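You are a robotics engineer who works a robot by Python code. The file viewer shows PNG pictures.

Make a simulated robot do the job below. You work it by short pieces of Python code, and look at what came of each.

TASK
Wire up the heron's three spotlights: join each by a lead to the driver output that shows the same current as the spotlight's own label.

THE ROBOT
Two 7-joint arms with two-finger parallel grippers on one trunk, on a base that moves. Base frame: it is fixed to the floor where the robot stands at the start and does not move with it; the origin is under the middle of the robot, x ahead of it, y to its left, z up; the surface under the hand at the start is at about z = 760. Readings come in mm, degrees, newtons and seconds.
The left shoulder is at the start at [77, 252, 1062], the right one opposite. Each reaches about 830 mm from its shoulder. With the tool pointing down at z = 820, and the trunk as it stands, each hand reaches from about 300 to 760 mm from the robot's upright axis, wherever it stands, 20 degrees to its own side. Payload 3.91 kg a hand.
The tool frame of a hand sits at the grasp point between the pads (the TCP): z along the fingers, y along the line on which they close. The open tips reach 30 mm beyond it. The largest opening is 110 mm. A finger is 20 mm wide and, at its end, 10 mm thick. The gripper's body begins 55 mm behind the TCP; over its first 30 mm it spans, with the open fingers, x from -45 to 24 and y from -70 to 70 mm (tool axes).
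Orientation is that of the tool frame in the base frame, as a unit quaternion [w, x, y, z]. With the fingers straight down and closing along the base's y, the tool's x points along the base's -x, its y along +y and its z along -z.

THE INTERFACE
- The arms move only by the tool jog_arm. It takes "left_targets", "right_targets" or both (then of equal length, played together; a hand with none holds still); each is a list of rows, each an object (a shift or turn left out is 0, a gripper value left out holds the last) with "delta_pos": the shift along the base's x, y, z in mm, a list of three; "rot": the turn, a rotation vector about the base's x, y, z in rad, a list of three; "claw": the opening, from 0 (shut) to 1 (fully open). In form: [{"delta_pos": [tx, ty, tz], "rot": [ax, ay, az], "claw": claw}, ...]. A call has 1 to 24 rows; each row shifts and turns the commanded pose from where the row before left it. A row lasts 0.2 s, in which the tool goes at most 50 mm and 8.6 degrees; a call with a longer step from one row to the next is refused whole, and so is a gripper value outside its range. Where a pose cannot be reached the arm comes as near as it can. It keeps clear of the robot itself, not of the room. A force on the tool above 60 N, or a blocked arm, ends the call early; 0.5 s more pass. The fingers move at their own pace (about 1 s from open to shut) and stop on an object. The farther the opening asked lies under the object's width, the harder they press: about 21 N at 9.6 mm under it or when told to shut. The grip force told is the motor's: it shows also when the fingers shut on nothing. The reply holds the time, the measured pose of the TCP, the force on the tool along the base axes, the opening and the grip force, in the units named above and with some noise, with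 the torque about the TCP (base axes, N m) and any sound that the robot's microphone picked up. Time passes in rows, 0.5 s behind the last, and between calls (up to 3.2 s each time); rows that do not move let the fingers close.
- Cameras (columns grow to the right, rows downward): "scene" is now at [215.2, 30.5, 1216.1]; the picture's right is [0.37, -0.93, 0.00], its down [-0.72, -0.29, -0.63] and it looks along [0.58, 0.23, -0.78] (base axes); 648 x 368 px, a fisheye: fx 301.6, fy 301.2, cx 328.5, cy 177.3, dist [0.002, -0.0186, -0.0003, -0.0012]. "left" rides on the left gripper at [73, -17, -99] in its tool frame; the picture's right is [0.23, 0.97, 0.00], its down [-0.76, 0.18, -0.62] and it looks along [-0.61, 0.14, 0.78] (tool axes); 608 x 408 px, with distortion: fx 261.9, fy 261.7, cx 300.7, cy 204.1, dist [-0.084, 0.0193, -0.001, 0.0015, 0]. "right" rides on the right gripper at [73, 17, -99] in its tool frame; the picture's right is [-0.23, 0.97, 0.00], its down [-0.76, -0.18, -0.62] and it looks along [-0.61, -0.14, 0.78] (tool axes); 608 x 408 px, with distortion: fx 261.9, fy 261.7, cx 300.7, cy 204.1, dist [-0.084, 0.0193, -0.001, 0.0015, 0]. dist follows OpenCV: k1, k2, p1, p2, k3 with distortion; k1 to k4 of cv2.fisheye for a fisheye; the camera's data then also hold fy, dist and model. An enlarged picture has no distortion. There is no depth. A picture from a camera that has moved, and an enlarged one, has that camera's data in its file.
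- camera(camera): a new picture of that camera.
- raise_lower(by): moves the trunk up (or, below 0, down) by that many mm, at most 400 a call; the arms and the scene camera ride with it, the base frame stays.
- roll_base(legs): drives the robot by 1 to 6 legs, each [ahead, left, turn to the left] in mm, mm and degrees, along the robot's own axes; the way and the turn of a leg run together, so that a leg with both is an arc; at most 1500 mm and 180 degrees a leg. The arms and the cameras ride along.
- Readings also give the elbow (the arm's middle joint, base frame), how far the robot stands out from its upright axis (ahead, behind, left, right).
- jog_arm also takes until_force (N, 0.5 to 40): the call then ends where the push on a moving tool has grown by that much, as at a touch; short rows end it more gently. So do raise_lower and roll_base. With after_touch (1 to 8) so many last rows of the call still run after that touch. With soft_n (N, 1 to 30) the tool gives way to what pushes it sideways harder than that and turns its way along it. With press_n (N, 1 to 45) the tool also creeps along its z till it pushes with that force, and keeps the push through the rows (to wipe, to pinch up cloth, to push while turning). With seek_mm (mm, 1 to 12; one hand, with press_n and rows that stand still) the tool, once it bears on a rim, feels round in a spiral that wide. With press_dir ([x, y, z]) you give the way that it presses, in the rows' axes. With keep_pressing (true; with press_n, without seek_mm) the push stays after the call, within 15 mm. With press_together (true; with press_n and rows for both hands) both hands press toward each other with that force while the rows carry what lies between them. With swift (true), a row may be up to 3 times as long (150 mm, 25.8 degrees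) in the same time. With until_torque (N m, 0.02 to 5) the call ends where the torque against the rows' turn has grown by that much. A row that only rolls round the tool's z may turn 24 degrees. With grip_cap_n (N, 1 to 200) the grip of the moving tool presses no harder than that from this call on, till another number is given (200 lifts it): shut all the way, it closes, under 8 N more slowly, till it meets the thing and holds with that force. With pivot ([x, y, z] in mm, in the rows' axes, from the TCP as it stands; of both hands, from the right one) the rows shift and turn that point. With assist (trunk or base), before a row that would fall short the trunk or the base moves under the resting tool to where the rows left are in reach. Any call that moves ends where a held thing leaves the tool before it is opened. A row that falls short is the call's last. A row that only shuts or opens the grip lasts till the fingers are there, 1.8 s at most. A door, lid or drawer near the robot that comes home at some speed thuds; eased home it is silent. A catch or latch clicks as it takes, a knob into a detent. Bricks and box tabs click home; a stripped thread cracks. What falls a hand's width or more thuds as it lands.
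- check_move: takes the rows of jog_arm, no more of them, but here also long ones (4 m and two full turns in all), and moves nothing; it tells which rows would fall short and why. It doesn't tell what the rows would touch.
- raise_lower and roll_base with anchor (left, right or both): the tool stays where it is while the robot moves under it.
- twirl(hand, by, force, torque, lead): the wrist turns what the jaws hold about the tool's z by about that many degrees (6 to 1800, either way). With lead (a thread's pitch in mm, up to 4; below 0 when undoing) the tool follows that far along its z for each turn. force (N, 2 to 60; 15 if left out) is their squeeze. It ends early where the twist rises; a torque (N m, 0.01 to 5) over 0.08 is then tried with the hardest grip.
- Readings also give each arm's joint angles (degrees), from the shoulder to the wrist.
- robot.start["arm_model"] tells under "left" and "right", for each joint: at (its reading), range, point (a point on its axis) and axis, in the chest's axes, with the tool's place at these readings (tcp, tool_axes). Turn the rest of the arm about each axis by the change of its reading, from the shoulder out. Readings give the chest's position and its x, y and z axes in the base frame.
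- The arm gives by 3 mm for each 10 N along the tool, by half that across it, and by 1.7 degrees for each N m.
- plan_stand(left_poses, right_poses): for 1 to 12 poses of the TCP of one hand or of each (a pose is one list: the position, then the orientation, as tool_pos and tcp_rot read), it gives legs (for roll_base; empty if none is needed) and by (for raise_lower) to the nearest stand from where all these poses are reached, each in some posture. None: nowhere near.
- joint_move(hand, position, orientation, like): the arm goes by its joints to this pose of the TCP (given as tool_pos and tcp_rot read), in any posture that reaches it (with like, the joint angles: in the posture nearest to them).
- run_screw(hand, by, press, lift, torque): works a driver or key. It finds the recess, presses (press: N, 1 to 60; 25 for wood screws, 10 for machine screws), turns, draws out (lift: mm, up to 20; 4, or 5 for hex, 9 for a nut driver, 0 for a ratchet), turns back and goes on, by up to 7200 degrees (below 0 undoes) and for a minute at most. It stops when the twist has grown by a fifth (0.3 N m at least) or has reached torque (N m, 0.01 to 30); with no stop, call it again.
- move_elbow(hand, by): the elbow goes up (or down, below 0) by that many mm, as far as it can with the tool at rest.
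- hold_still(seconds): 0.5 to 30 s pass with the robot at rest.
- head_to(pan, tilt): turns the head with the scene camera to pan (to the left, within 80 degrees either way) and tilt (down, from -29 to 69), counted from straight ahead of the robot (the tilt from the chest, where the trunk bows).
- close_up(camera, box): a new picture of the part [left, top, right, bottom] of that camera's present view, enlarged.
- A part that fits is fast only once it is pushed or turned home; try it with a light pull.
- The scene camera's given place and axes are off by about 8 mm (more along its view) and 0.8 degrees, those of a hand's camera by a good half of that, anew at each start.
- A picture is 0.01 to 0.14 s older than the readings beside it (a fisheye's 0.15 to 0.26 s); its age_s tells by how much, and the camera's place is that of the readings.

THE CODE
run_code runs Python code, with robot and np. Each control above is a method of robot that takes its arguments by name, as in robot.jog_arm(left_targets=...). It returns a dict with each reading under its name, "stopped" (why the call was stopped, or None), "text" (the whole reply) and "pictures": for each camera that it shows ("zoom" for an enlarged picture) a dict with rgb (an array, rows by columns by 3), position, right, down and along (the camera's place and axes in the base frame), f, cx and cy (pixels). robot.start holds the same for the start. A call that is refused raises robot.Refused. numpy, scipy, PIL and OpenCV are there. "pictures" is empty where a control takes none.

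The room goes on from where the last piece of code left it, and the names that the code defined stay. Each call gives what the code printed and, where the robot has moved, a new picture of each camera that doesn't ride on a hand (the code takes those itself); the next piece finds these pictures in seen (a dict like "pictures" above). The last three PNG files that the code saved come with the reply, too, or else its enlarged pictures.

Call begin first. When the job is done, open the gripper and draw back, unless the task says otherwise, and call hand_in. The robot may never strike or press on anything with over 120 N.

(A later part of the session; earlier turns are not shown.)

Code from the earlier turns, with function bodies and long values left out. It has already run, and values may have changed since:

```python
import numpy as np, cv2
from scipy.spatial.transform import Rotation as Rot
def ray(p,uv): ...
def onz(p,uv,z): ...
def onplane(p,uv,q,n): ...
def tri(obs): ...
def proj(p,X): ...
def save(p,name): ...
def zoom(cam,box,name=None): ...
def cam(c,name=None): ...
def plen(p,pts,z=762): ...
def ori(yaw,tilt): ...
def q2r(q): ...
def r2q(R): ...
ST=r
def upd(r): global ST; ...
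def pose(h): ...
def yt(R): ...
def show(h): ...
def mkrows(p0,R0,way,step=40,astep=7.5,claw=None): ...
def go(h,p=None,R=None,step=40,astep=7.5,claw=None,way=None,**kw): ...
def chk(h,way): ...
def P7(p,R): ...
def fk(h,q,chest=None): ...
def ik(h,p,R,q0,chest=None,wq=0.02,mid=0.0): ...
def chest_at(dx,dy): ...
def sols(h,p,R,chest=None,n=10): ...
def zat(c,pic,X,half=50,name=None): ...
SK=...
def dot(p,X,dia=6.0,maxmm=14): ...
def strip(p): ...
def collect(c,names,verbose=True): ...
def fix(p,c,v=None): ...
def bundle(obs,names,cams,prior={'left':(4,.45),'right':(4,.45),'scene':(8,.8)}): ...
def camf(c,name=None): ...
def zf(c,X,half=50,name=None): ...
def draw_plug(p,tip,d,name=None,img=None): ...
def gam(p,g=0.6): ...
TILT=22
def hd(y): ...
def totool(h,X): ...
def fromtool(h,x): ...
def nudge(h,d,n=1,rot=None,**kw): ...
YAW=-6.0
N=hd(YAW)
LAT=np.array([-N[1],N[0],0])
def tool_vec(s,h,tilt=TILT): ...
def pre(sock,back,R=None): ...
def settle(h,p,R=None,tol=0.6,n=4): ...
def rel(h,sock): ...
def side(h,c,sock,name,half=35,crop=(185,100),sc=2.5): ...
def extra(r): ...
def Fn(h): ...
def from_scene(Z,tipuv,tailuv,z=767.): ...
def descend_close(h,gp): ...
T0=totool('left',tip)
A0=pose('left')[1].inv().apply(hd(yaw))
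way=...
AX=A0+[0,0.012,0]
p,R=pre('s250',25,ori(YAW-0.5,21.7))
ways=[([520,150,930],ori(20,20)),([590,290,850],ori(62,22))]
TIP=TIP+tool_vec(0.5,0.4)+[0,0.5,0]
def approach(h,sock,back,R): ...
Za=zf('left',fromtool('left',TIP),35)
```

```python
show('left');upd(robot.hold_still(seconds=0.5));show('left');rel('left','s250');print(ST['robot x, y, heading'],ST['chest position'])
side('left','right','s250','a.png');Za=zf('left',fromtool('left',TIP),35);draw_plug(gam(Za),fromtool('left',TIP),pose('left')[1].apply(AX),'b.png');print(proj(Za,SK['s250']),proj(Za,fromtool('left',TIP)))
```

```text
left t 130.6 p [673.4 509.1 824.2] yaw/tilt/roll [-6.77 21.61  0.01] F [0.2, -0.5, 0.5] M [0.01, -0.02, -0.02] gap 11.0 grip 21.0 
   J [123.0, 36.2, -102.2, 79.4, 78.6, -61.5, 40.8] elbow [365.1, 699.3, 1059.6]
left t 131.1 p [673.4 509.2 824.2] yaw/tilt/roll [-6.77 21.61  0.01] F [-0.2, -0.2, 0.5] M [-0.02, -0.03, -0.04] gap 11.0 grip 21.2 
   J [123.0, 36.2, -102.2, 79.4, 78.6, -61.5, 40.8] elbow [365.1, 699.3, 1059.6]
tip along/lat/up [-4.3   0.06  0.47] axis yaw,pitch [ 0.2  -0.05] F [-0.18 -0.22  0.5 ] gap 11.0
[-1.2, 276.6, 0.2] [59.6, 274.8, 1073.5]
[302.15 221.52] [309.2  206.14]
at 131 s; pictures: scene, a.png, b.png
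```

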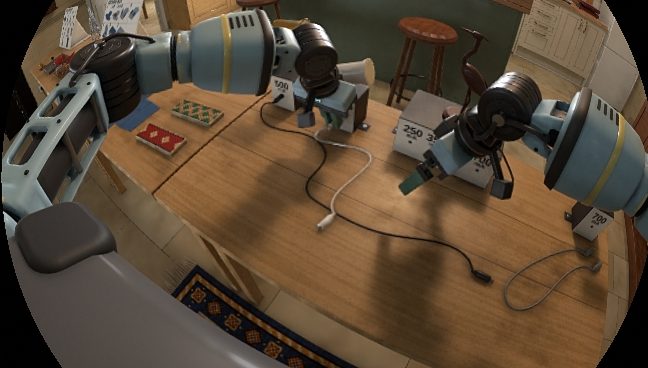

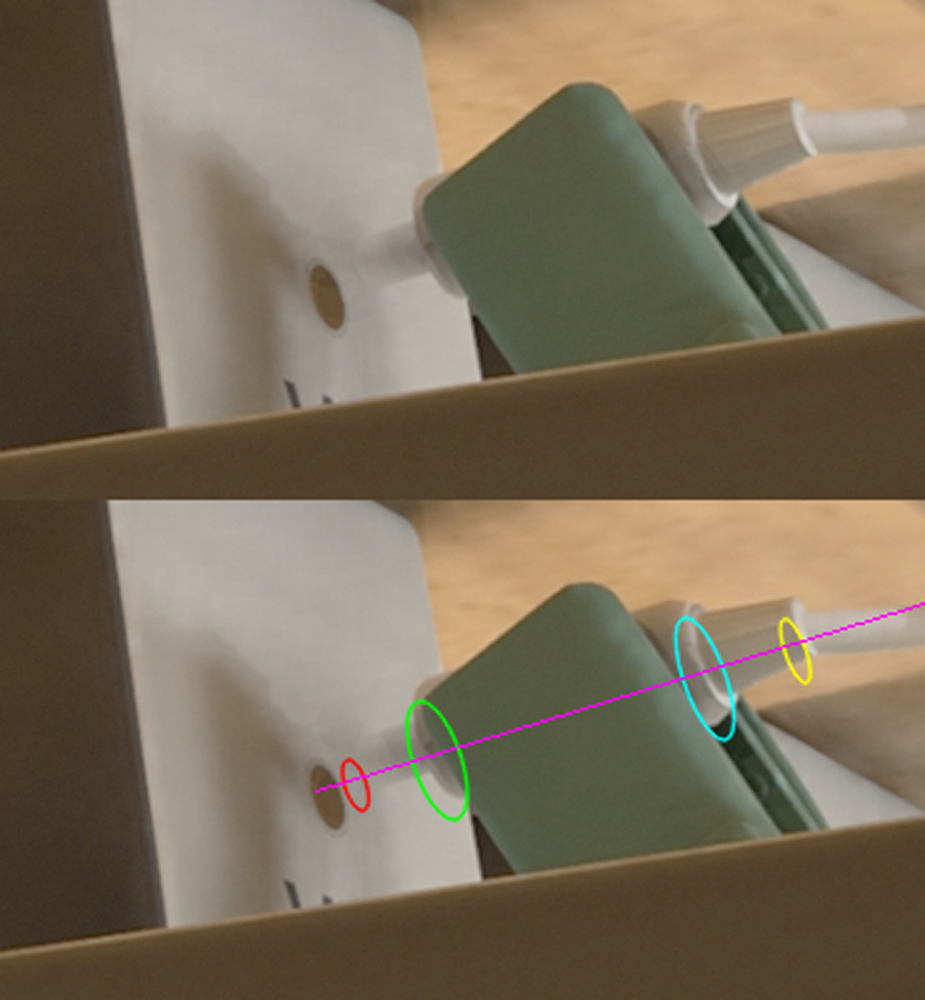

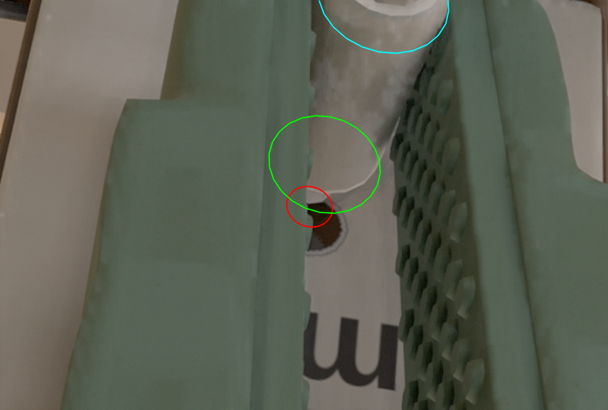

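```python
raw=cam('left');Rl=pose('left')[1]
print(totool('left',raw['position']),Rl.inv().apply(raw['right']).round(4).tolist(),Rl.inv().apply(raw['down']).round(4).tolist(),Rl.inv().apply(raw['along']).round(4).tolist())
raw=cam('right');Rl=pose('right')[1]
print(totool('right',raw['position']),Rl.inv().apply(raw['right']).round(4).tolist(),Rl.inv().apply(raw['down']).round(4).tolist(),Rl.inv().apply(raw['along']).round(4).tolist())
print(TIP,T0,tool_vec(0.5,0.4))
print(fk('left',ST['left_joint angles'])[0],ST['left_tool_pos'])
```

```text
[ 74.61 -16.99 -99.03] [0.2264, 0.974, 0.0003] [-0.7617, 0.1773, -0.6231] [-0.607, 0.1409, 0.7822]
[ 74.43  15.42 -99.35] [-0.2278, 0.9737, -0.0024] [-0.7618, -0.1797, -0.6224] [-0.6064, -0.1399, 0.7826]
[-23.06   2.64  34.44] [-22.45   0.24  34.63] [-0.61  0.   -0.18]
[672.91 509.15 824.29] [673.4, 509.2, 824.2]
at 131 s; pictures: none, as the robot has not moved
```

```python
nudge('left',1.5*LAT+[0,0,1.4]+0.8*N,2);upd(robot.hold_still(seconds=0.5));rel('left','s250')
side('left','right','s250','a.png');Za=zf('left',fromtool('left',TIP),35);save(gam(Za),'b.png')
raw=cam('left');print(totool('left',raw['position']))
```

```text
tip along/lat/up [-4.53  0.74  0.64] axis yaw,pitch [0.2  0.06] F [-0.26  0.58 -0.6 ] gap 11.0
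[ 73.16 -16.52 -98.68]
at 132 s; pictures: scene, a.png, b.png
```

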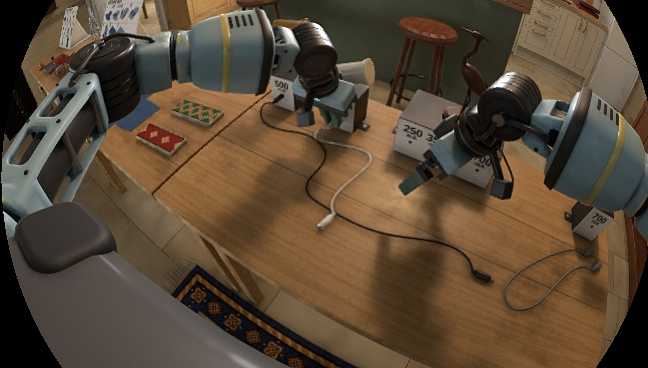

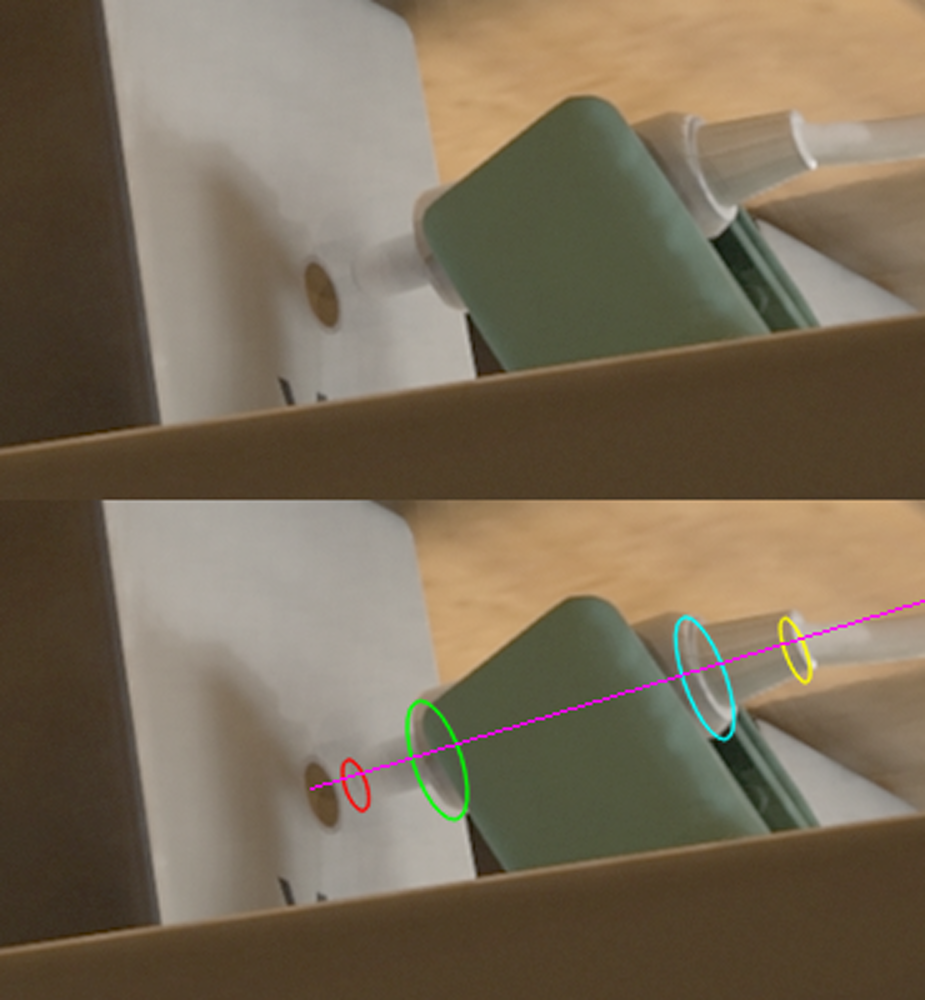

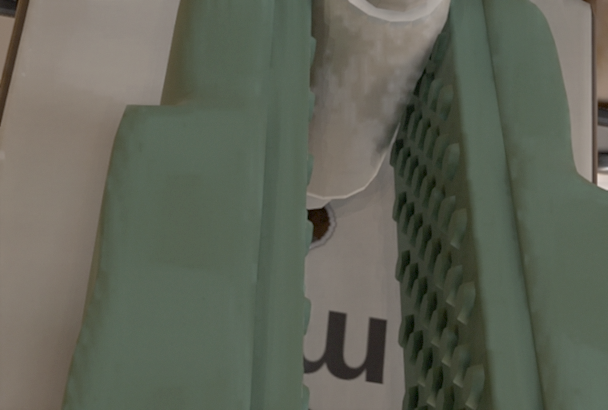

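```python
CO={'left':np.array([73,-17,-99.]),'right':np.array([73,17,-99.])}
def camaxes(h):
    s=-1 if h=='left' else 1
    al=np.array([-0.6065,-s*0.1413,0.7824]);al/=np.linalg.norm(al)
    rt=np.array([-s*0.2268,0.9739,0]);rt-=al*(rt@al);rt/=np.linalg.norm(rt)
    return np.array([rt,np.cross(al,rt),al]).T
def tpose(h):
    raw=cam(h);A=np.array([raw['right'],raw['down'],raw['along']]).T
    R=Rot.from_matrix(A@camaxes(h).T);return np.array(raw['position'])-R.apply(CO[h]),R
def sync(h):
    p,R=tpose(h);ST[h+'_tool_pos']=p.round(2).tolist();ST[h+'_tcp_rot']=r2q(R)
def snapped(r): return 'snap' in r['text']
def push_home(h,sock):
    r=nudge(h,14*N,14,until_force=6);extra(r);sync(h);rel(h,sock);heard=snapped(r)
    if (fromtool(h,TIP)-SK[sock])@N<2.5: print('NOT ENTERED');return False
    for i in range(12):
        r=nudge(h,1.4*N,2);extra(r);sync(h);rel(h,sock);heard|=snapped(r)
        if r['stopped'] or Fn(h)<-15 or (heard and Fn(h)<-13): break
    return heard
nudge('left',[0,0,0.4])
print(push_home('left','s250'))
side('left','right','s250','a.png');Za=zf('left',fromtool('left',TIP),35);save(gam(Za),'b.png')
```

```text
STOPPED: stopped in row 11 (left hand): the force on the tool changed by as much as was asked; the commanded pose now lies on the row's line, as far along as the tool got
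   >> ["stopped in row 11 (left hand): the force on the tool changed by as much as was asked; the commanded pose now lies on the row's line, as far along as the tool got"]
tip along/lat/up [2.95 0.68 0.89] axis yaw,pitch [0.14 0.06] F [-0.48  1.66 -0.4 ] gap 11.0
tip along/lat/up [2.99 0.62 0.92] axis yaw,pitch [ 0.19 -0.05] F [-4.62 -0.08  0.5 ] gap 11.0
tip along/lat/up [2.24 1.42 2.45] axis yaw,pitch [ 0.19 -0.27] F [-6.32  0.84  1.7 ] gap 11.0
tip along/lat/up [4.14 0.46 1.14] axis yaw,pitch [ 0.25 -0.41] F [-9.39  1.33  0.8 ] gap 11.0
tip along/lat/up [ 4.56  0.75 -0.28] axis yaw,pitch [ 0.18 -0.7 ] F [-9.85  1.88  1.  ] gap 11.0
tip along/lat/up [ 4.94  0.76 -0.36] axis yaw,pitch [ 0.18 -0.78] F [-12.01   2.36   1.1 ] gap 11.0
   >> ['heard: snap']
tip along/lat/up [9.33 0.3  1.58] axis yaw,pitch [ 0.25 -0.51] F [-8.85  1.89  0.9 ] gap 11.0
tip along/lat/up [9.26 0.29 1.64] axis yaw,pitch [ 0.28 -0.61] F [-12.72   1.48   0.6 ] gap 11.0
tip along/lat/up [8.64 1.24 0.77] axis yaw,pitch [ 0.42 -0.94] F [-16.48   2.79   2.2 ] gap 11.0
True
at 140 s; pictures: scene, a.png, b.png
```

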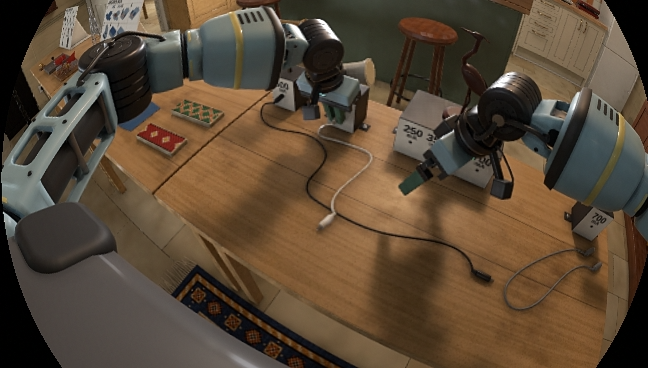

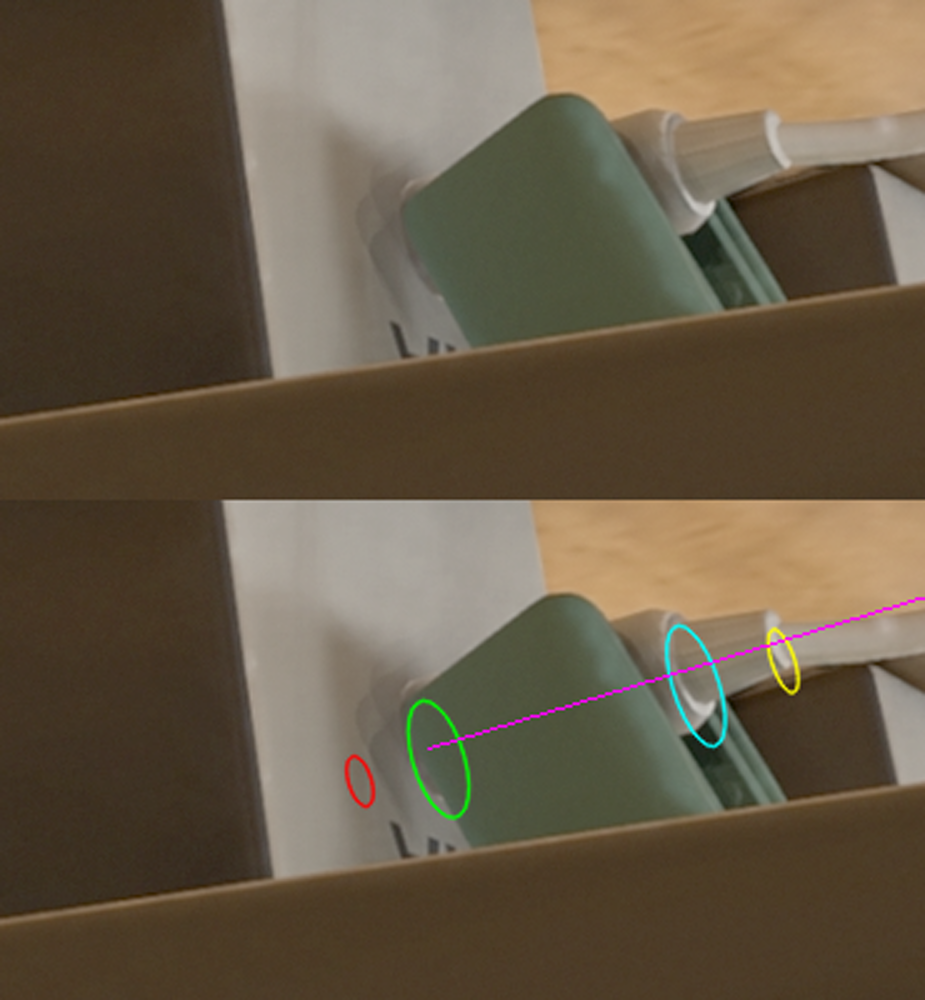

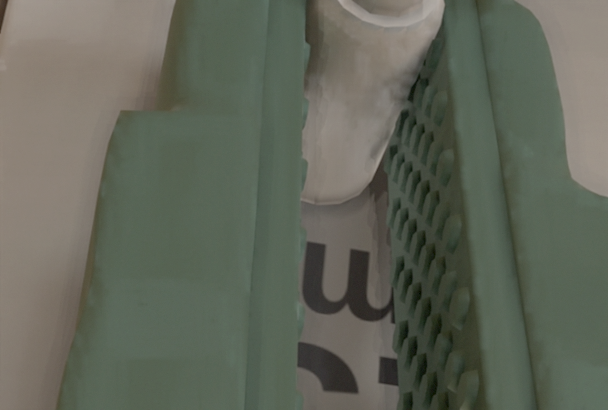

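```python
def release(h,sock,claw=0.28):
    for i in range(12):
        r=nudge(h,-(1.3 if Fn(h)<-3 else 0.8)*N,1);extra(r);r=upd(robot.hold_still(seconds=0.5));extra(r);rel(h,sock)
        if Fn(h)>2.0: break
    r=nudge(h,(Fn(h)/3+0.4)*N,2);rel(h,sock)
    r=upd(robot.jog_arm(**{h+'_targets':[{'claw':claw}]}));extra(r);rel(h,sock)
    r=nudge(h,-12*N+[0,0,35],5);extra(r)
    r=nudge(h,-40*N+[0,0,30],3);extra(r);show(h)
release('left','s250')
Zr=zf('right',SK['s250']-15*N,30,'a.png');Za=zf('left',SK['s250']-15*N,40,'b.png')
Zw=zf('scene',[460,420,767],35,'c.png')
```

```text
tip along/lat/up [9.45 1.28 2.44] axis yaw,pitch [ 0.22 -0.77] F [-11.91   2.37   1.6 ] gap 11.0
tip along/lat/up [9.34 1.31 2.34] axis yaw,pitch [ 0.2  -0.77] F [-8.6   1.51  0.5 ] gap 11.0
tip along/lat/up [9.44 1.31 2.49] axis yaw,pitch [ 0.2  -0.52] F [-7.29  1.45  0.6 ] gap 11.0
tip along/lat/up [9.38 1.36 2.49] axis yaw,pitch [ 0.31 -0.18] F [-0.93  2.11 -0.5 ] gap 11.0
tip along/lat/up [9.38 1.36 2.49] axis yaw,pitch [ 0.31 -0.18] F [-1.42  2.06  0.6 ] gap 11.0
tip along/lat/up [9.38 1.35 2.54] axis yaw,pitch [0.31 0.06] F [ 2.43  2.67 -0.3 ] gap 11.0
tip along/lat/up [9.38 1.39 2.54] axis yaw,pitch [0.2  0.06] F [-0.47  0.65  0.9 ] gap 11.0
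tip along/lat/up [9.36 1.   2.56] axis yaw,pitch [ 0.2  -0.07] F [-0.05 -0.51 -0.6 ] gap 30.7
left t 149.1 p [635.6 515.4 891.5] yaw/tilt/roll [-6.77 21.72  0.01] F [0.4, 0.5, -0.7] M [-0.01, -0.02, 0.0] gap 30.7 grip 0.0 
   J [128.3, 42.8, -99.0, 91.5, 79.3, -69.2, 44.7] elbow [339.1, 731.2, 1090.7]
at 149 s; pictures: scene, a.png, b.png, c.png
```

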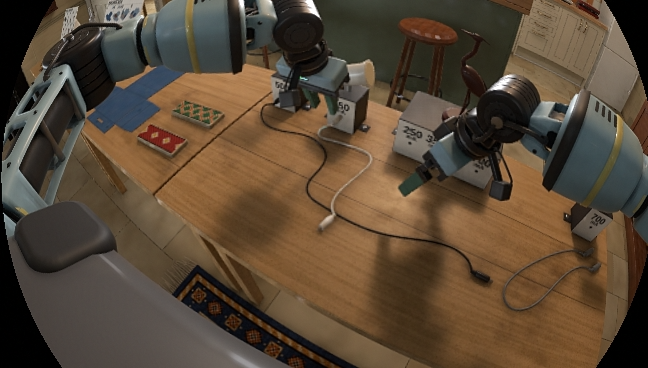

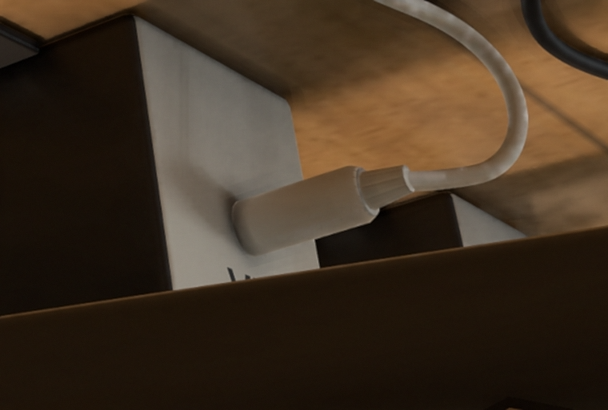

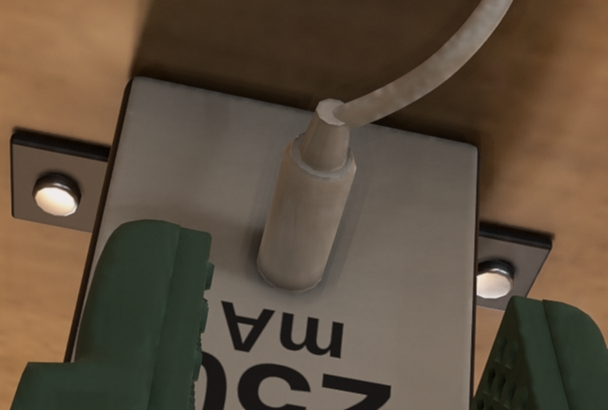

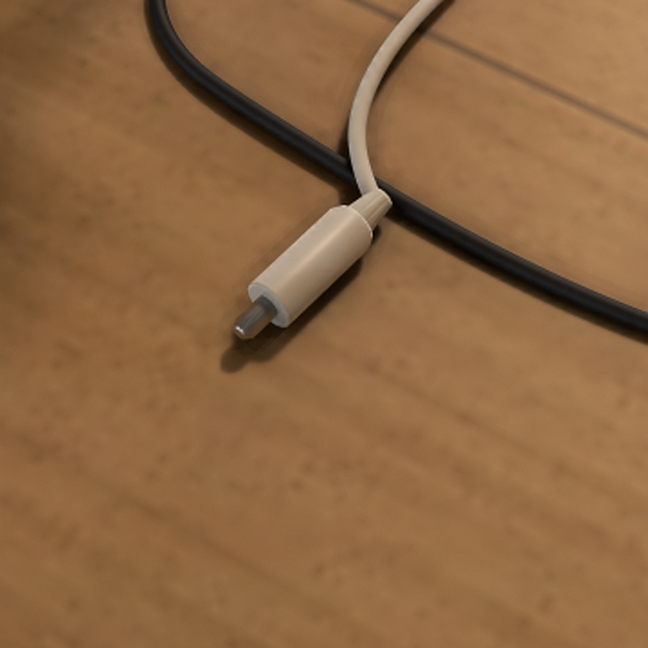

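```python
go('right',way=[([540,150,930],ori(30,20)),([500,20,960],ori(10,15))],step=30);show('right')
tip,yaw=from_scene(Zw,(241,331),(383,199));yaw-=360
tip=tip+[-2.6,-4,0]
gp=tip-33*hd(yaw);gp[2]=820
way=[([560,510,920],ori(-50,TILT)),([510,460,920],ori(-125,TILT)),(gp+[0,0,40],ori(yaw,TILT)),(gp,ori(yaw,TILT))]
chk('left',way)
go('left',way=way,step=25);upd(robot.hold_still(seconds=0.5));show('left')
Za=zf('left',tip-20*hd(yaw)+[0,0,5],55)
draw_plug(Za,tip,hd(yaw),'a.png');save(Za,'b.png')
```

```text
right t 151.7 p [498.8  18.2 958.2] yaw/tilt/roll [ 9.97 15.12  0.18] F [-0.6, 0.0, -0.5] M [0.02, -0.01, -0.03] gap 110.1 grip 0.0 
   J [141.4, 57.4, -99.9, 118.1, -89.3, 81.1, -129.3] elbow [267.9, -243.3, 1129.3]
tip [449.42 436.1  767.  ] yaw 162.2 len 45.4
every row is in reach
left t 158.4 p [478.9 421.  818.5] yaw/tilt/roll [162.33  22.03   0.16] F [-0.3, 1.0, 0.2] M [-0.02, -0.05, 0.01] gap 30.7 grip 0.0 
   J [116.6, 28.2, -93.9, 90.9, 100.7, -99.1, -134.3] elbow [382.4, 656.9, 1028.9]
at 158 s; pictures: scene, a.png, b.png
```

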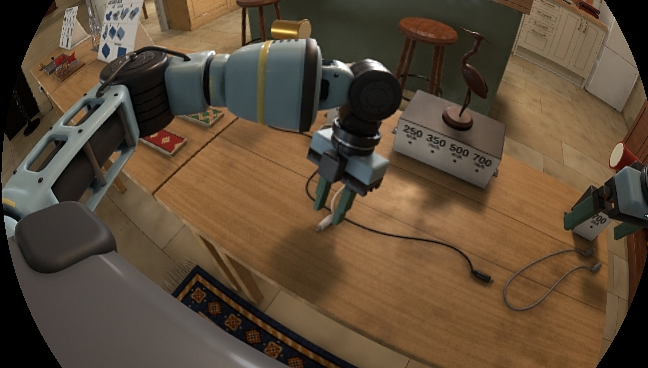

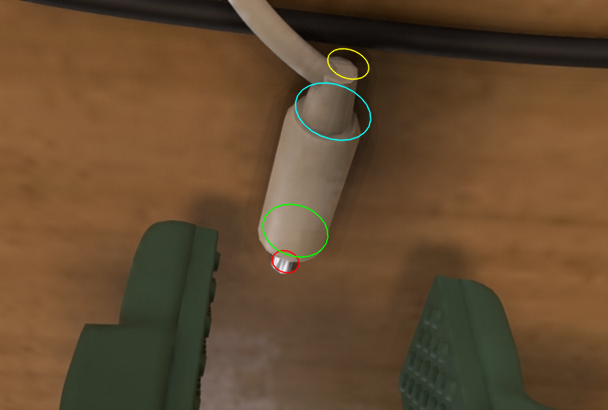

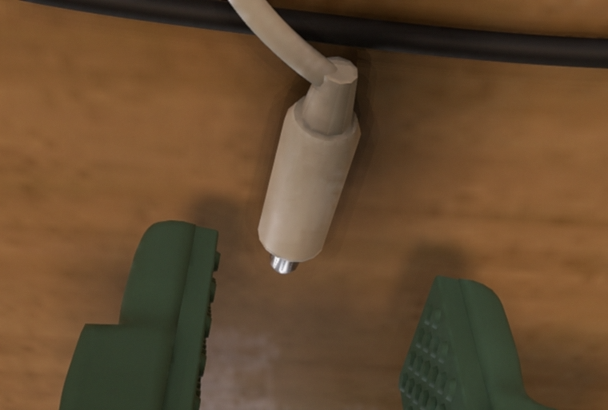

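```python
tip,yaw=from_scene(Za,(283,264),(339,70));yaw-=360
gp=tip-33.5*hd(yaw);gp[2]=800
go('left',gp,ori(yaw,TILT),step=8);upd(robot.hold_still(seconds=0.5))
descend_close('left',gp)
T0=totool('left',tip);A0=pose('left')[1].inv().apply(hd(yaw));print(T0,A0)
Za=zf('left',fromtool('left',[-3,0,28]),40);draw_plug(Za,tip,hd(yaw),'a.png')
nudge('left',[0,0,35],4);show('left')
Zb=zf('left',fromtool('left',[-3,0,28]),40)
draw_plug(Zb,fromtool('left',T0),pose('left')[1].apply(A0),'b.png')
Zs=zf('scene',fromtool('left',[-3,0,28]),27);draw_plug(Zs,fromtool('left',T0),pose('left')[1].apply(A0),'c.png');
```

```text
tip [446.02 432.6  767.  ] yaw 163.1 len 45.5
STOPPED: stopped in row 7 (left hand): the force on the tool changed by as much as was asked; the commanded pose now lies on the row's line, as far along as the tool got
left t 162.7 p [476.7 422.5 791.4] yaw/tilt/roll [162.78  22.15   0.09] F [0.4, -0.6, 0.5] M [-0.02, 0.01, -0.01] gap 30.7 grip 0.0 
   J [113.7, 27.9, -95.6, 89.6, 98.4, -96.2, -135.1] elbow [379.3, 655.3, 1019.8]
left t 164.7 p [476.6 422.5 791.6] yaw/tilt/roll [162.75  21.83  -0.19] F [-0.1, 0.5, 0.5] M [-0.03, 0.04, 0.0] gap 10.9 grip 21.0 
   J [113.8, 27.9, -95.6, 90.0, 98.0, -96.1, -134.7] elbow [380.7, 655.8, 1022.9]
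[-20.75  -0.49  34.81] [-0.93  0.01  0.37]
left t 165.8 p [477.8 422.6 827.5] yaw/tilt/roll [162.74  21.72  -0.2 ] F [-0.1, 0.0, -0.7] M [-0.02, -0.01, -0.03] gap 10.8 grip 20.9 
   J [117.4, 29.0, -92.9, 92.3, 101.0, -100.0, -132.9] elbow [379.9, 659.8, 1035.6]
at 166 s; pictures: scene, a.png, b.png, c.png
```

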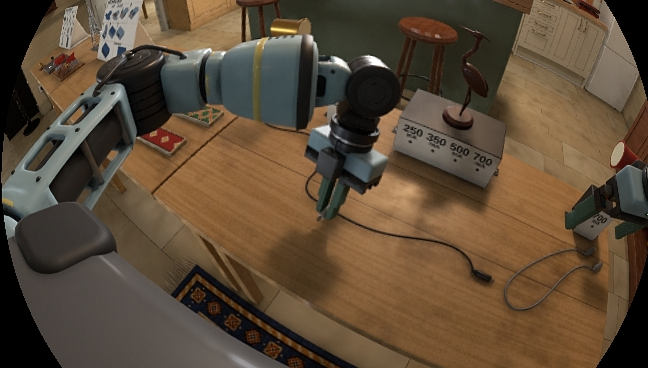

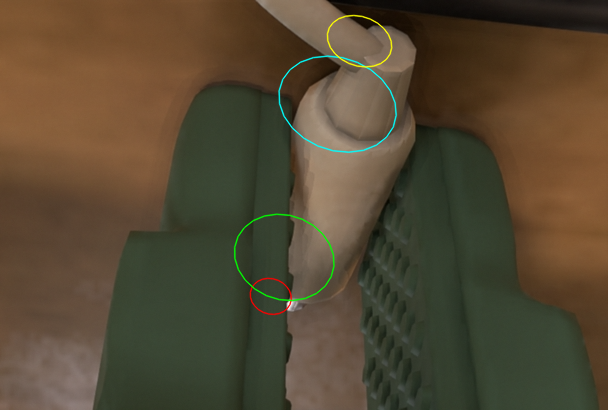

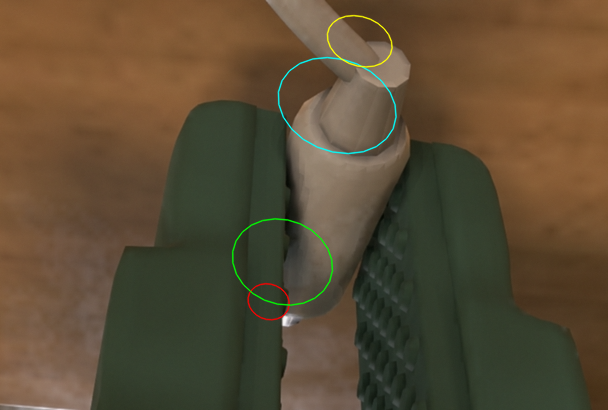

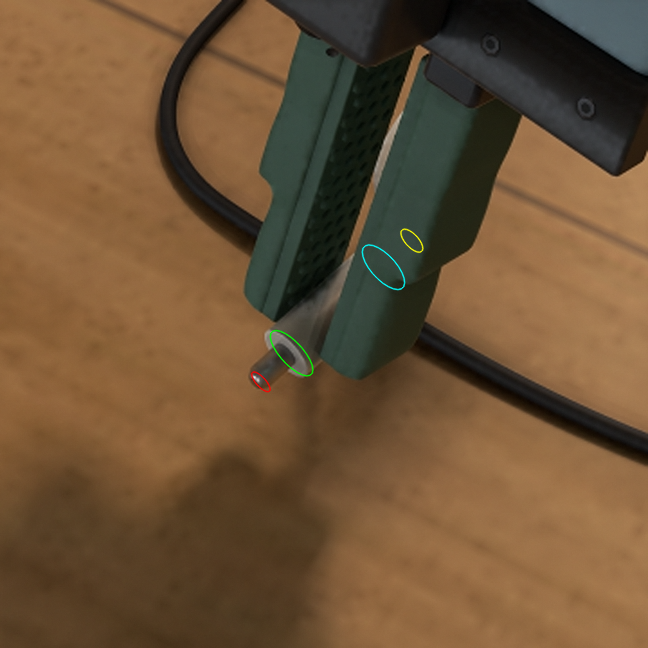

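```python
TIP=tool_vec(33.3,-24.3)+[0,2.0,0];AX=tool_vec(1,0)+[0,0.008,0]
way=[([500,400,875],ori(-190,TILT)),([545,370,885],ori(-105,TILT)),([580,355,875],ori(-40,TILT)),([600,350,850],ori(-6,TILT))]
p,R=pre('d250',25,ori(YAW-0.5,21.8))
chk('left',way+[(p,R)])
go('left',way=way+[(p,R)],step=15,astep=5);upd(robot.hold_still(seconds=0.5));show('left');rel('left','d250')
ways=[([575,125,865],ori(52,26))]
chk('right',ways);go('right',way=ways,step=30);upd(robot.hold_still(seconds=0.5));show('right');rel('left','d250')
Rp=camf('right','c.png')
side('left','right','d250','a.png');Za=zf('left',fromtool('left',TIP-12*AX),40);draw_plug(Za,fromtool('left',TIP),pose('left')[1].apply(AX),'b.png');
```

```text
every row is in reach
left t 176.1 p [635.4 346.3 824. ] yaw/tilt/roll [-6.21 22.06 -0.08] F [0.1, -0.4, 0.4] M [-0.02, 0.02, -0.02] gap 10.8 grip 20.6 
   J [122.5, 19.3, -100.9, 82.6, 71.7, -68.0, 62.6] elbow [399.7, 607.2, 1059.6]
tip along/lat/up [-26.65  -0.91  -0.62] axis yaw,pitch [0.25 0.06] F [ 0.14 -0.39  0.4 ] gap 10.8
every row is in reach
right t 178.3 p [574.2 124.5 865.6] yaw/tilt/roll [52.08 26.01 -0.23] F [0.2, -0.1, -0.2] M [-0.01, 0.01, -0.04] gap 110.1 grip 0.1 
   J [127.9, 43.4, -101.5, 102.5, -91.4, 55.8, -172.0] elbow [339.0, -185.5, 1081.0]
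tip along/lat/up [-26.65  -0.91  -0.52] axis yaw,pitch [0.25 0.06] F [-0.14 -0.62 -0.2 ] gap 10.8
at 178 s; pictures: scene, c.png, a.png, b.png
```

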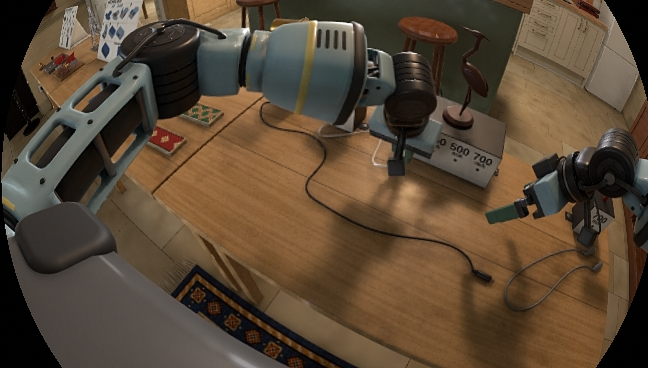

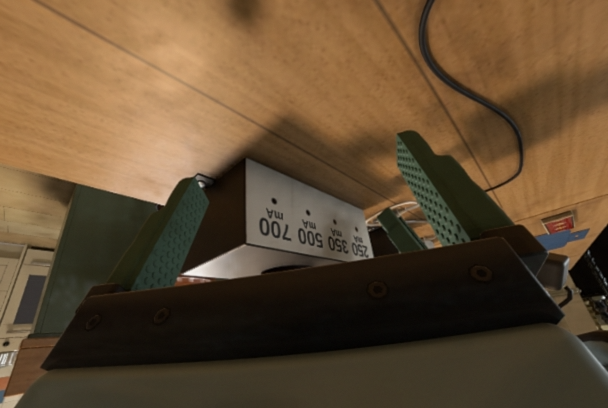

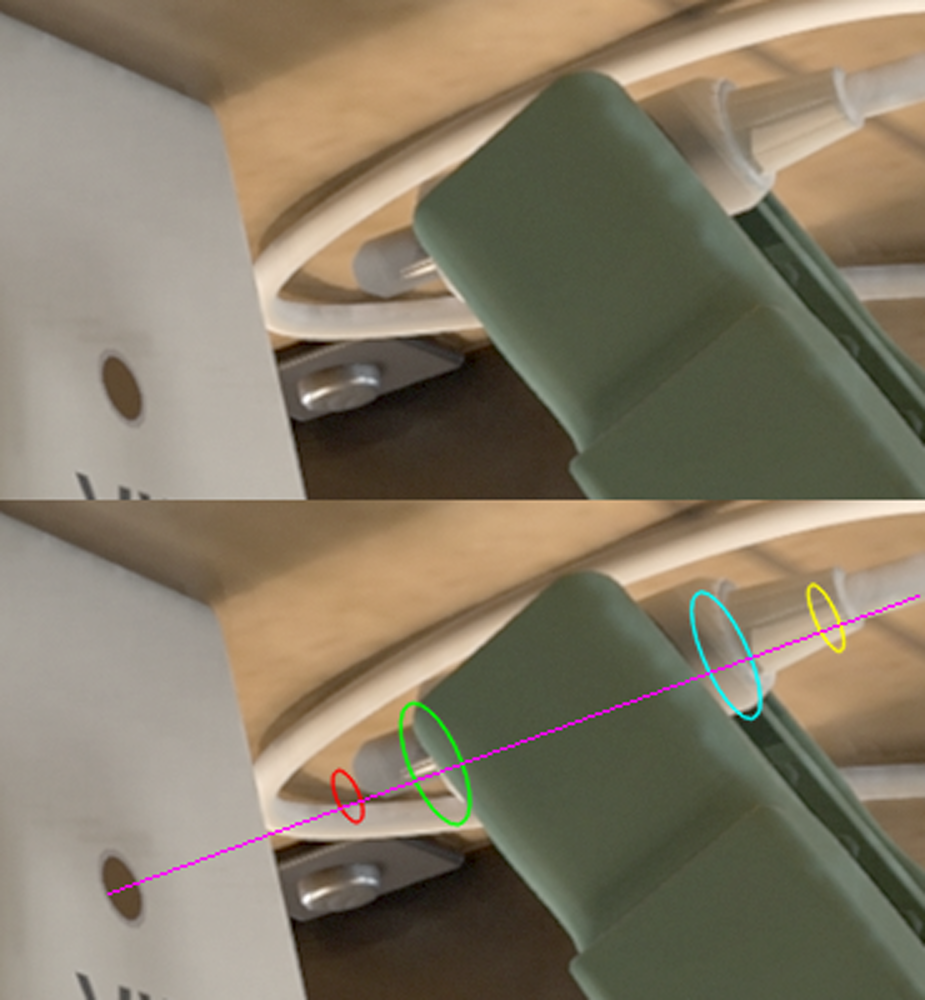

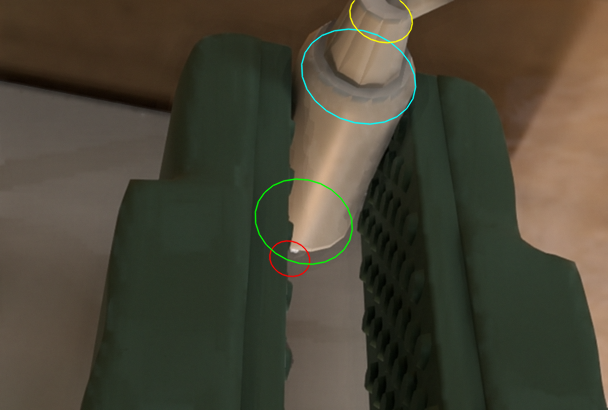

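```python
nudge('left',21*N+1.0*LAT+[0,0,2.0],5);upd(robot.hold_still(seconds=0.5));rel('left','d250')
side('left','right','d250','a.png');Za=zf('left',fromtool('left',TIP),35);save(gam(Za),'b.png');print(proj(Za,SK['d250']),proj(Za,fromtool('left',TIP)))
```

```text
tip along/lat/up [-6.25  0.69  1.75] axis yaw,pitch [0.28 0.17] F [-0.14 -0.62  0.1 ] gap 10.8
[291.27 222.51] [307.09 209.05]
at 180 s; pictures: scene, a.png, b.png
```

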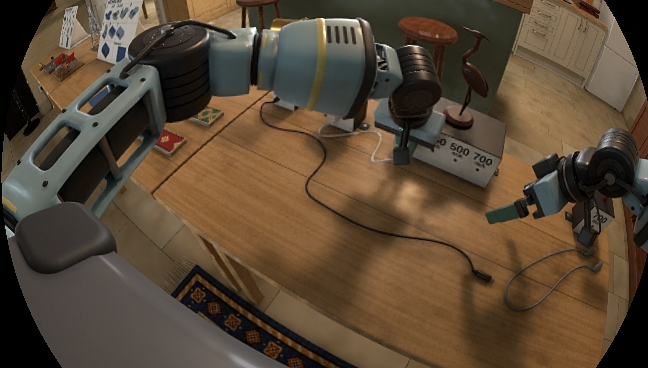

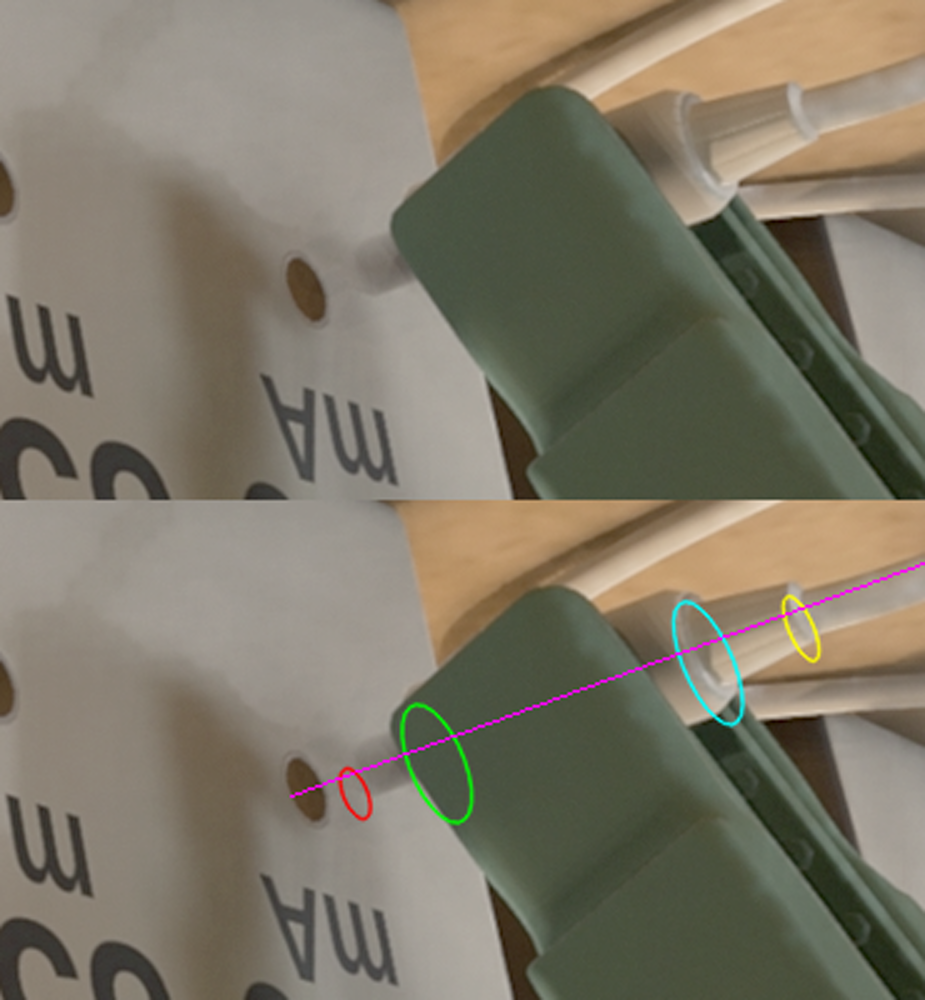

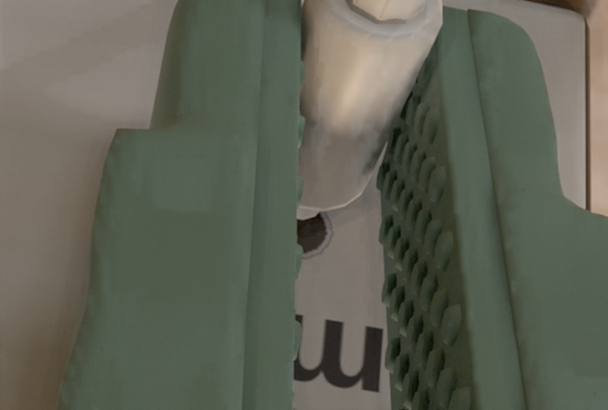

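```python
def push_home(h,sock,first=16):
    r=nudge(h,first*N,first,until_force=6);extra(r);rel(h,sock);heard=snapped(r)
    if (fromtool(h,TIP)-SK[sock])@N<2.2: print('NOT ENTERED');return False
    for i in range(12):
        r=nudge(h,1.4*N,2);extra(r);rel(h,sock);heard|=snapped(r)
        if r['stopped'] or Fn(h)<-15 or (heard and Fn(h)<-13): break
    return heard
nudge('left',0.7*LAT+1.5*N,2)
ok=push_home('left','d250');print(ok)
side('left','right','d250','a.png');Za=zf('left',fromtool('left',TIP),35);save(gam(Za),'b.png')
```

```text
STOPPED: stopped in row 12 (left hand): the force on the tool changed by as much as was asked; the commanded pose now lies on the row's line, as far along as the tool got
   >> ["stopped in row 12 (left hand): the force on the tool changed by as much as was asked; the commanded pose now lies on the row's line, as far along as the tool got"]
tip along/lat/up [5.1  0.39 2.18] axis yaw,pitch [0.41 0.05] F [-0.81 -0.89 -1.1 ] gap 10.5
tip along/lat/up [5.26 0.25 2.22] axis yaw,pitch [ 0.39 -0.06] F [-1.89  0.81 -2.1 ] gap 10.5
tip along/lat/up [7.01 0.41 2.51] axis yaw,pitch [ 0.32 -0.43] F [-6.65  2.02  1.3 ] gap 10.6
tip along/lat/up [7.21 0.43 2.51] axis yaw,pitch [ 0.32 -0.43] F [-8.71  1.6   0.9 ] gap 10.6
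tip along/lat/up [7.14 1.12 0.68] axis yaw,pitch [ 0.41 -0.64] F [-10.37   2.03   0.6 ] gap 10.6
tip along/lat/up [10.03  0.32  0.81] axis yaw,pitch [ 0.41 -0.42] F [-9.23  0.74  0.3 ] gap 10.6
   >> ['heard: snap']
tip along/lat/up [9.66 1.95 1.51] axis yaw,pitch [ 0.43 -0.42] F [-8.89  3.29  1.3 ] gap 10.6
tip along/lat/up [10.07  1.94  1.38] axis yaw,pitch [ 0.32 -0.65] F [-10.59   2.21   1.  ] gap 10.6
tip along/lat/up [11.08  0.44  1.61] axis yaw,pitch [ 0.32 -0.76] F [-15.58   1.88   0.8 ] gap 10.6
True
at 188 s; pictures: scene, a.png, b.png
```

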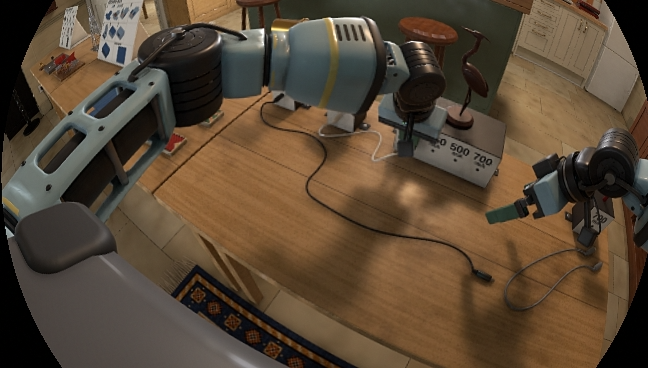

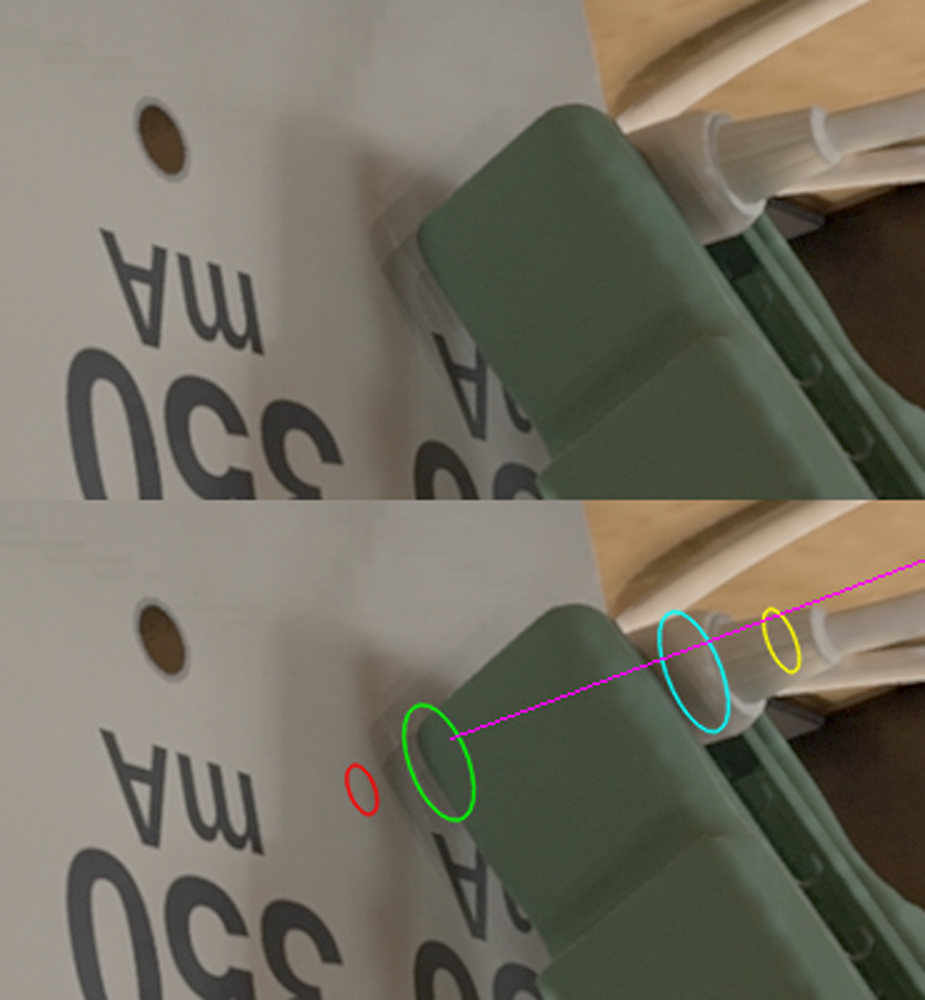

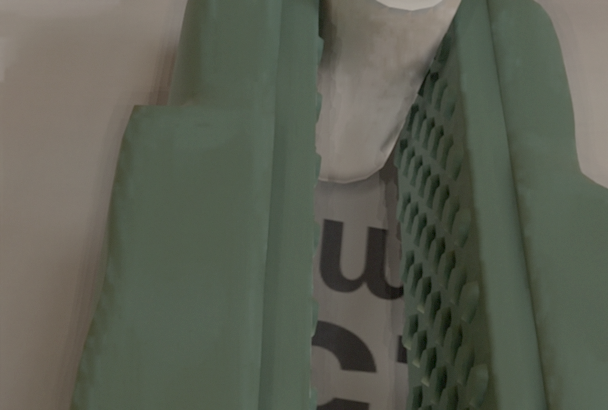

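```python
release('left','d250')
Zr=zf('right',SK['d250']-15*N,30,'a.png');Za=zf('left',SK['d250']-15*N,40,'b.png')
Zw=zf('scene',[474,138,767],30,'c.png')
```

```text
tip along/lat/up [11.08  0.4   1.6 ] axis yaw,pitch [ 0.44 -0.78] F [-13.92   1.35  -0.4 ] gap 11.0
tip along/lat/up [11.08  0.51  1.64] axis yaw,pitch [ 0.57 -0.54] F [-9.78  2.19 -0.8 ] gap 11.0
tip along/lat/up [11.13  0.39  1.74] axis yaw,pitch [ 0.43 -0.2 ] F [-4.65  2.13 -0.9 ] gap 11.0
tip along/lat/up [11.1   0.2   1.72] axis yaw,pitch [ 0.27 -0.06] F [-1.79  1.72 -1.8 ] gap 11.0
tip along/lat/up [11.09  0.37  1.72] axis yaw,pitch [ 0.52 -0.06] F [ 0.42  3.66 -2.5 ] gap 11.0
tip along/lat/up [11.09  0.37  1.72] axis yaw,pitch [ 0.52 -0.06] F [ 0.73  2.59 -1.5 ] gap 11.0
tip along/lat/up [11.04  0.37  1.68] axis yaw,pitch [0.52 0.05] F [ 2.6   1.08 -2.2 ] gap 11.0
tip along/lat/up [11.03  0.47  1.68] axis yaw,pitch [0.52 0.05] F [ 2.08  1.22 -2.6 ] gap 11.0
tip along/lat/up [ 9.93 -0.55  1.58] axis yaw,pitch [0.52 0.05] F [-0.2  -0.02  0.1 ] gap 30.9
left t 197.8 p [621.1 348.8 892. ] yaw/tilt/roll [-5.94 22.16  0.11] F [-0.4, -0.6, 0.9] M [0.03, -0.01, 0.01] gap 30.9 grip 0.1 
   J [127.9, 21.9, -97.3, 88.1, 75.7, -74.3, 63.1] elbow [394.7, 625.2, 1091.2]
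at 198 s; pictures: scene, a.png, b.png, c.png
```

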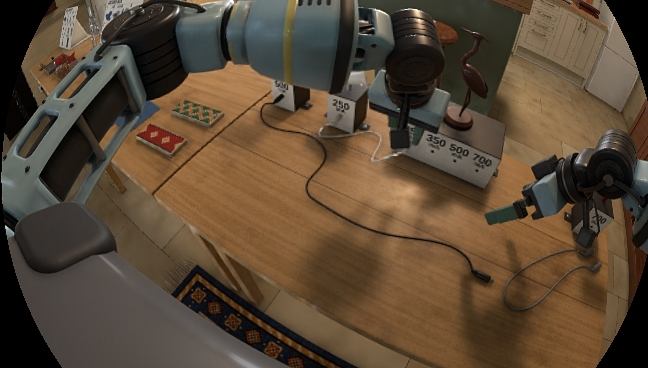

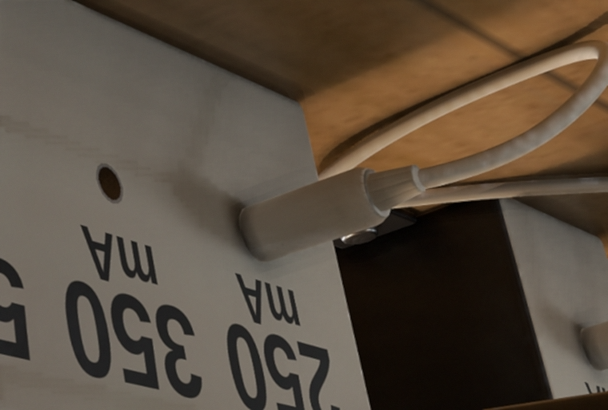

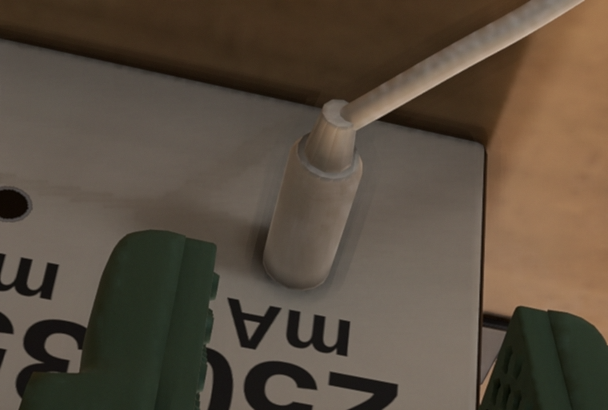

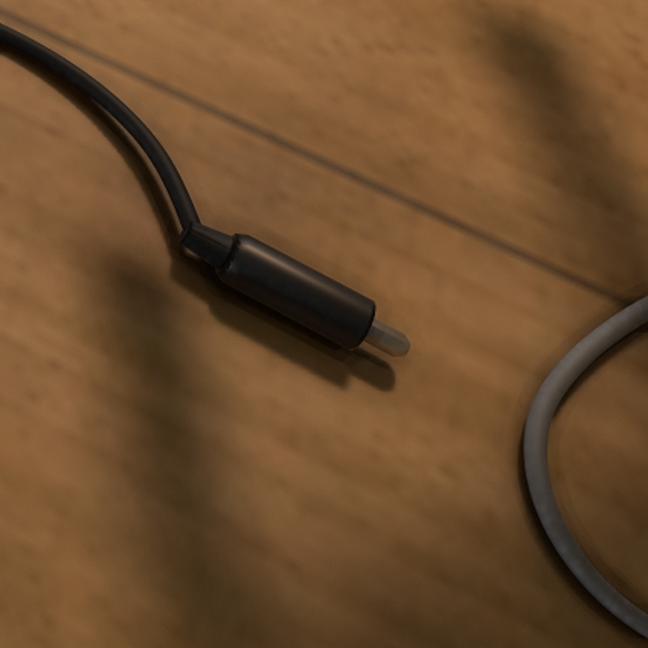

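```python
go('right',way=[([530,20,930],ori(30,20)),([480,-110,980],ori(10,15))],step=30);show('right')
tip,yaw=from_scene(Zw,(408,348),(184,237))
tip=np.array([471.3,115.6,767]);yaw=-97.8
gp=tip-33*hd(yaw);gp[2]=820
way=[([540,270,910],ori(-45,TILT)),(gp+[0,0,50],ori(yaw,TILT)),(gp,ori(yaw,TILT))]
chk('left',way)
go('left',way=way,step=25);upd(robot.hold_still(seconds=0.5));show('left')
Za=gam(zf('left',tip-20*hd(yaw)+[0,0,5],55))
draw_plug(Za,tip,hd(yaw),'a.png');save(Za,'b.png')
```

```text
right t 200.2 p [ 481.1 -111.4  981.6] yaw/tilt/roll [10.16 15.1  -0.19] F [0.2, -0.4, -0.5] M [0.0, 0.0, -0.03] gap 110.1 grip 0.1 
   J [144.5, 75.4, -97.4, 115.0, -86.4, 87.5, -150.3] elbow [181.2, -293.9, 1103.0]
tip [473.02 114.76 767.  ] yaw -96.2 len 46.6
every row is in reach
left t 204.3 p [474.8 149.4 821. ] yaw/tilt/roll [-98.17  21.98   0.02] F [0.5, 0.2, 0.1] M [-0.01, -0.01, -0.02] gap 30.9 grip 0.0 
   J [116.3, 3.5, -94.6, 84.2, 91.8, -63.5, -19.1] elbow [408.0, 516.6, 1030.5]
at 204 s; pictures: scene, a.png, b.png
```

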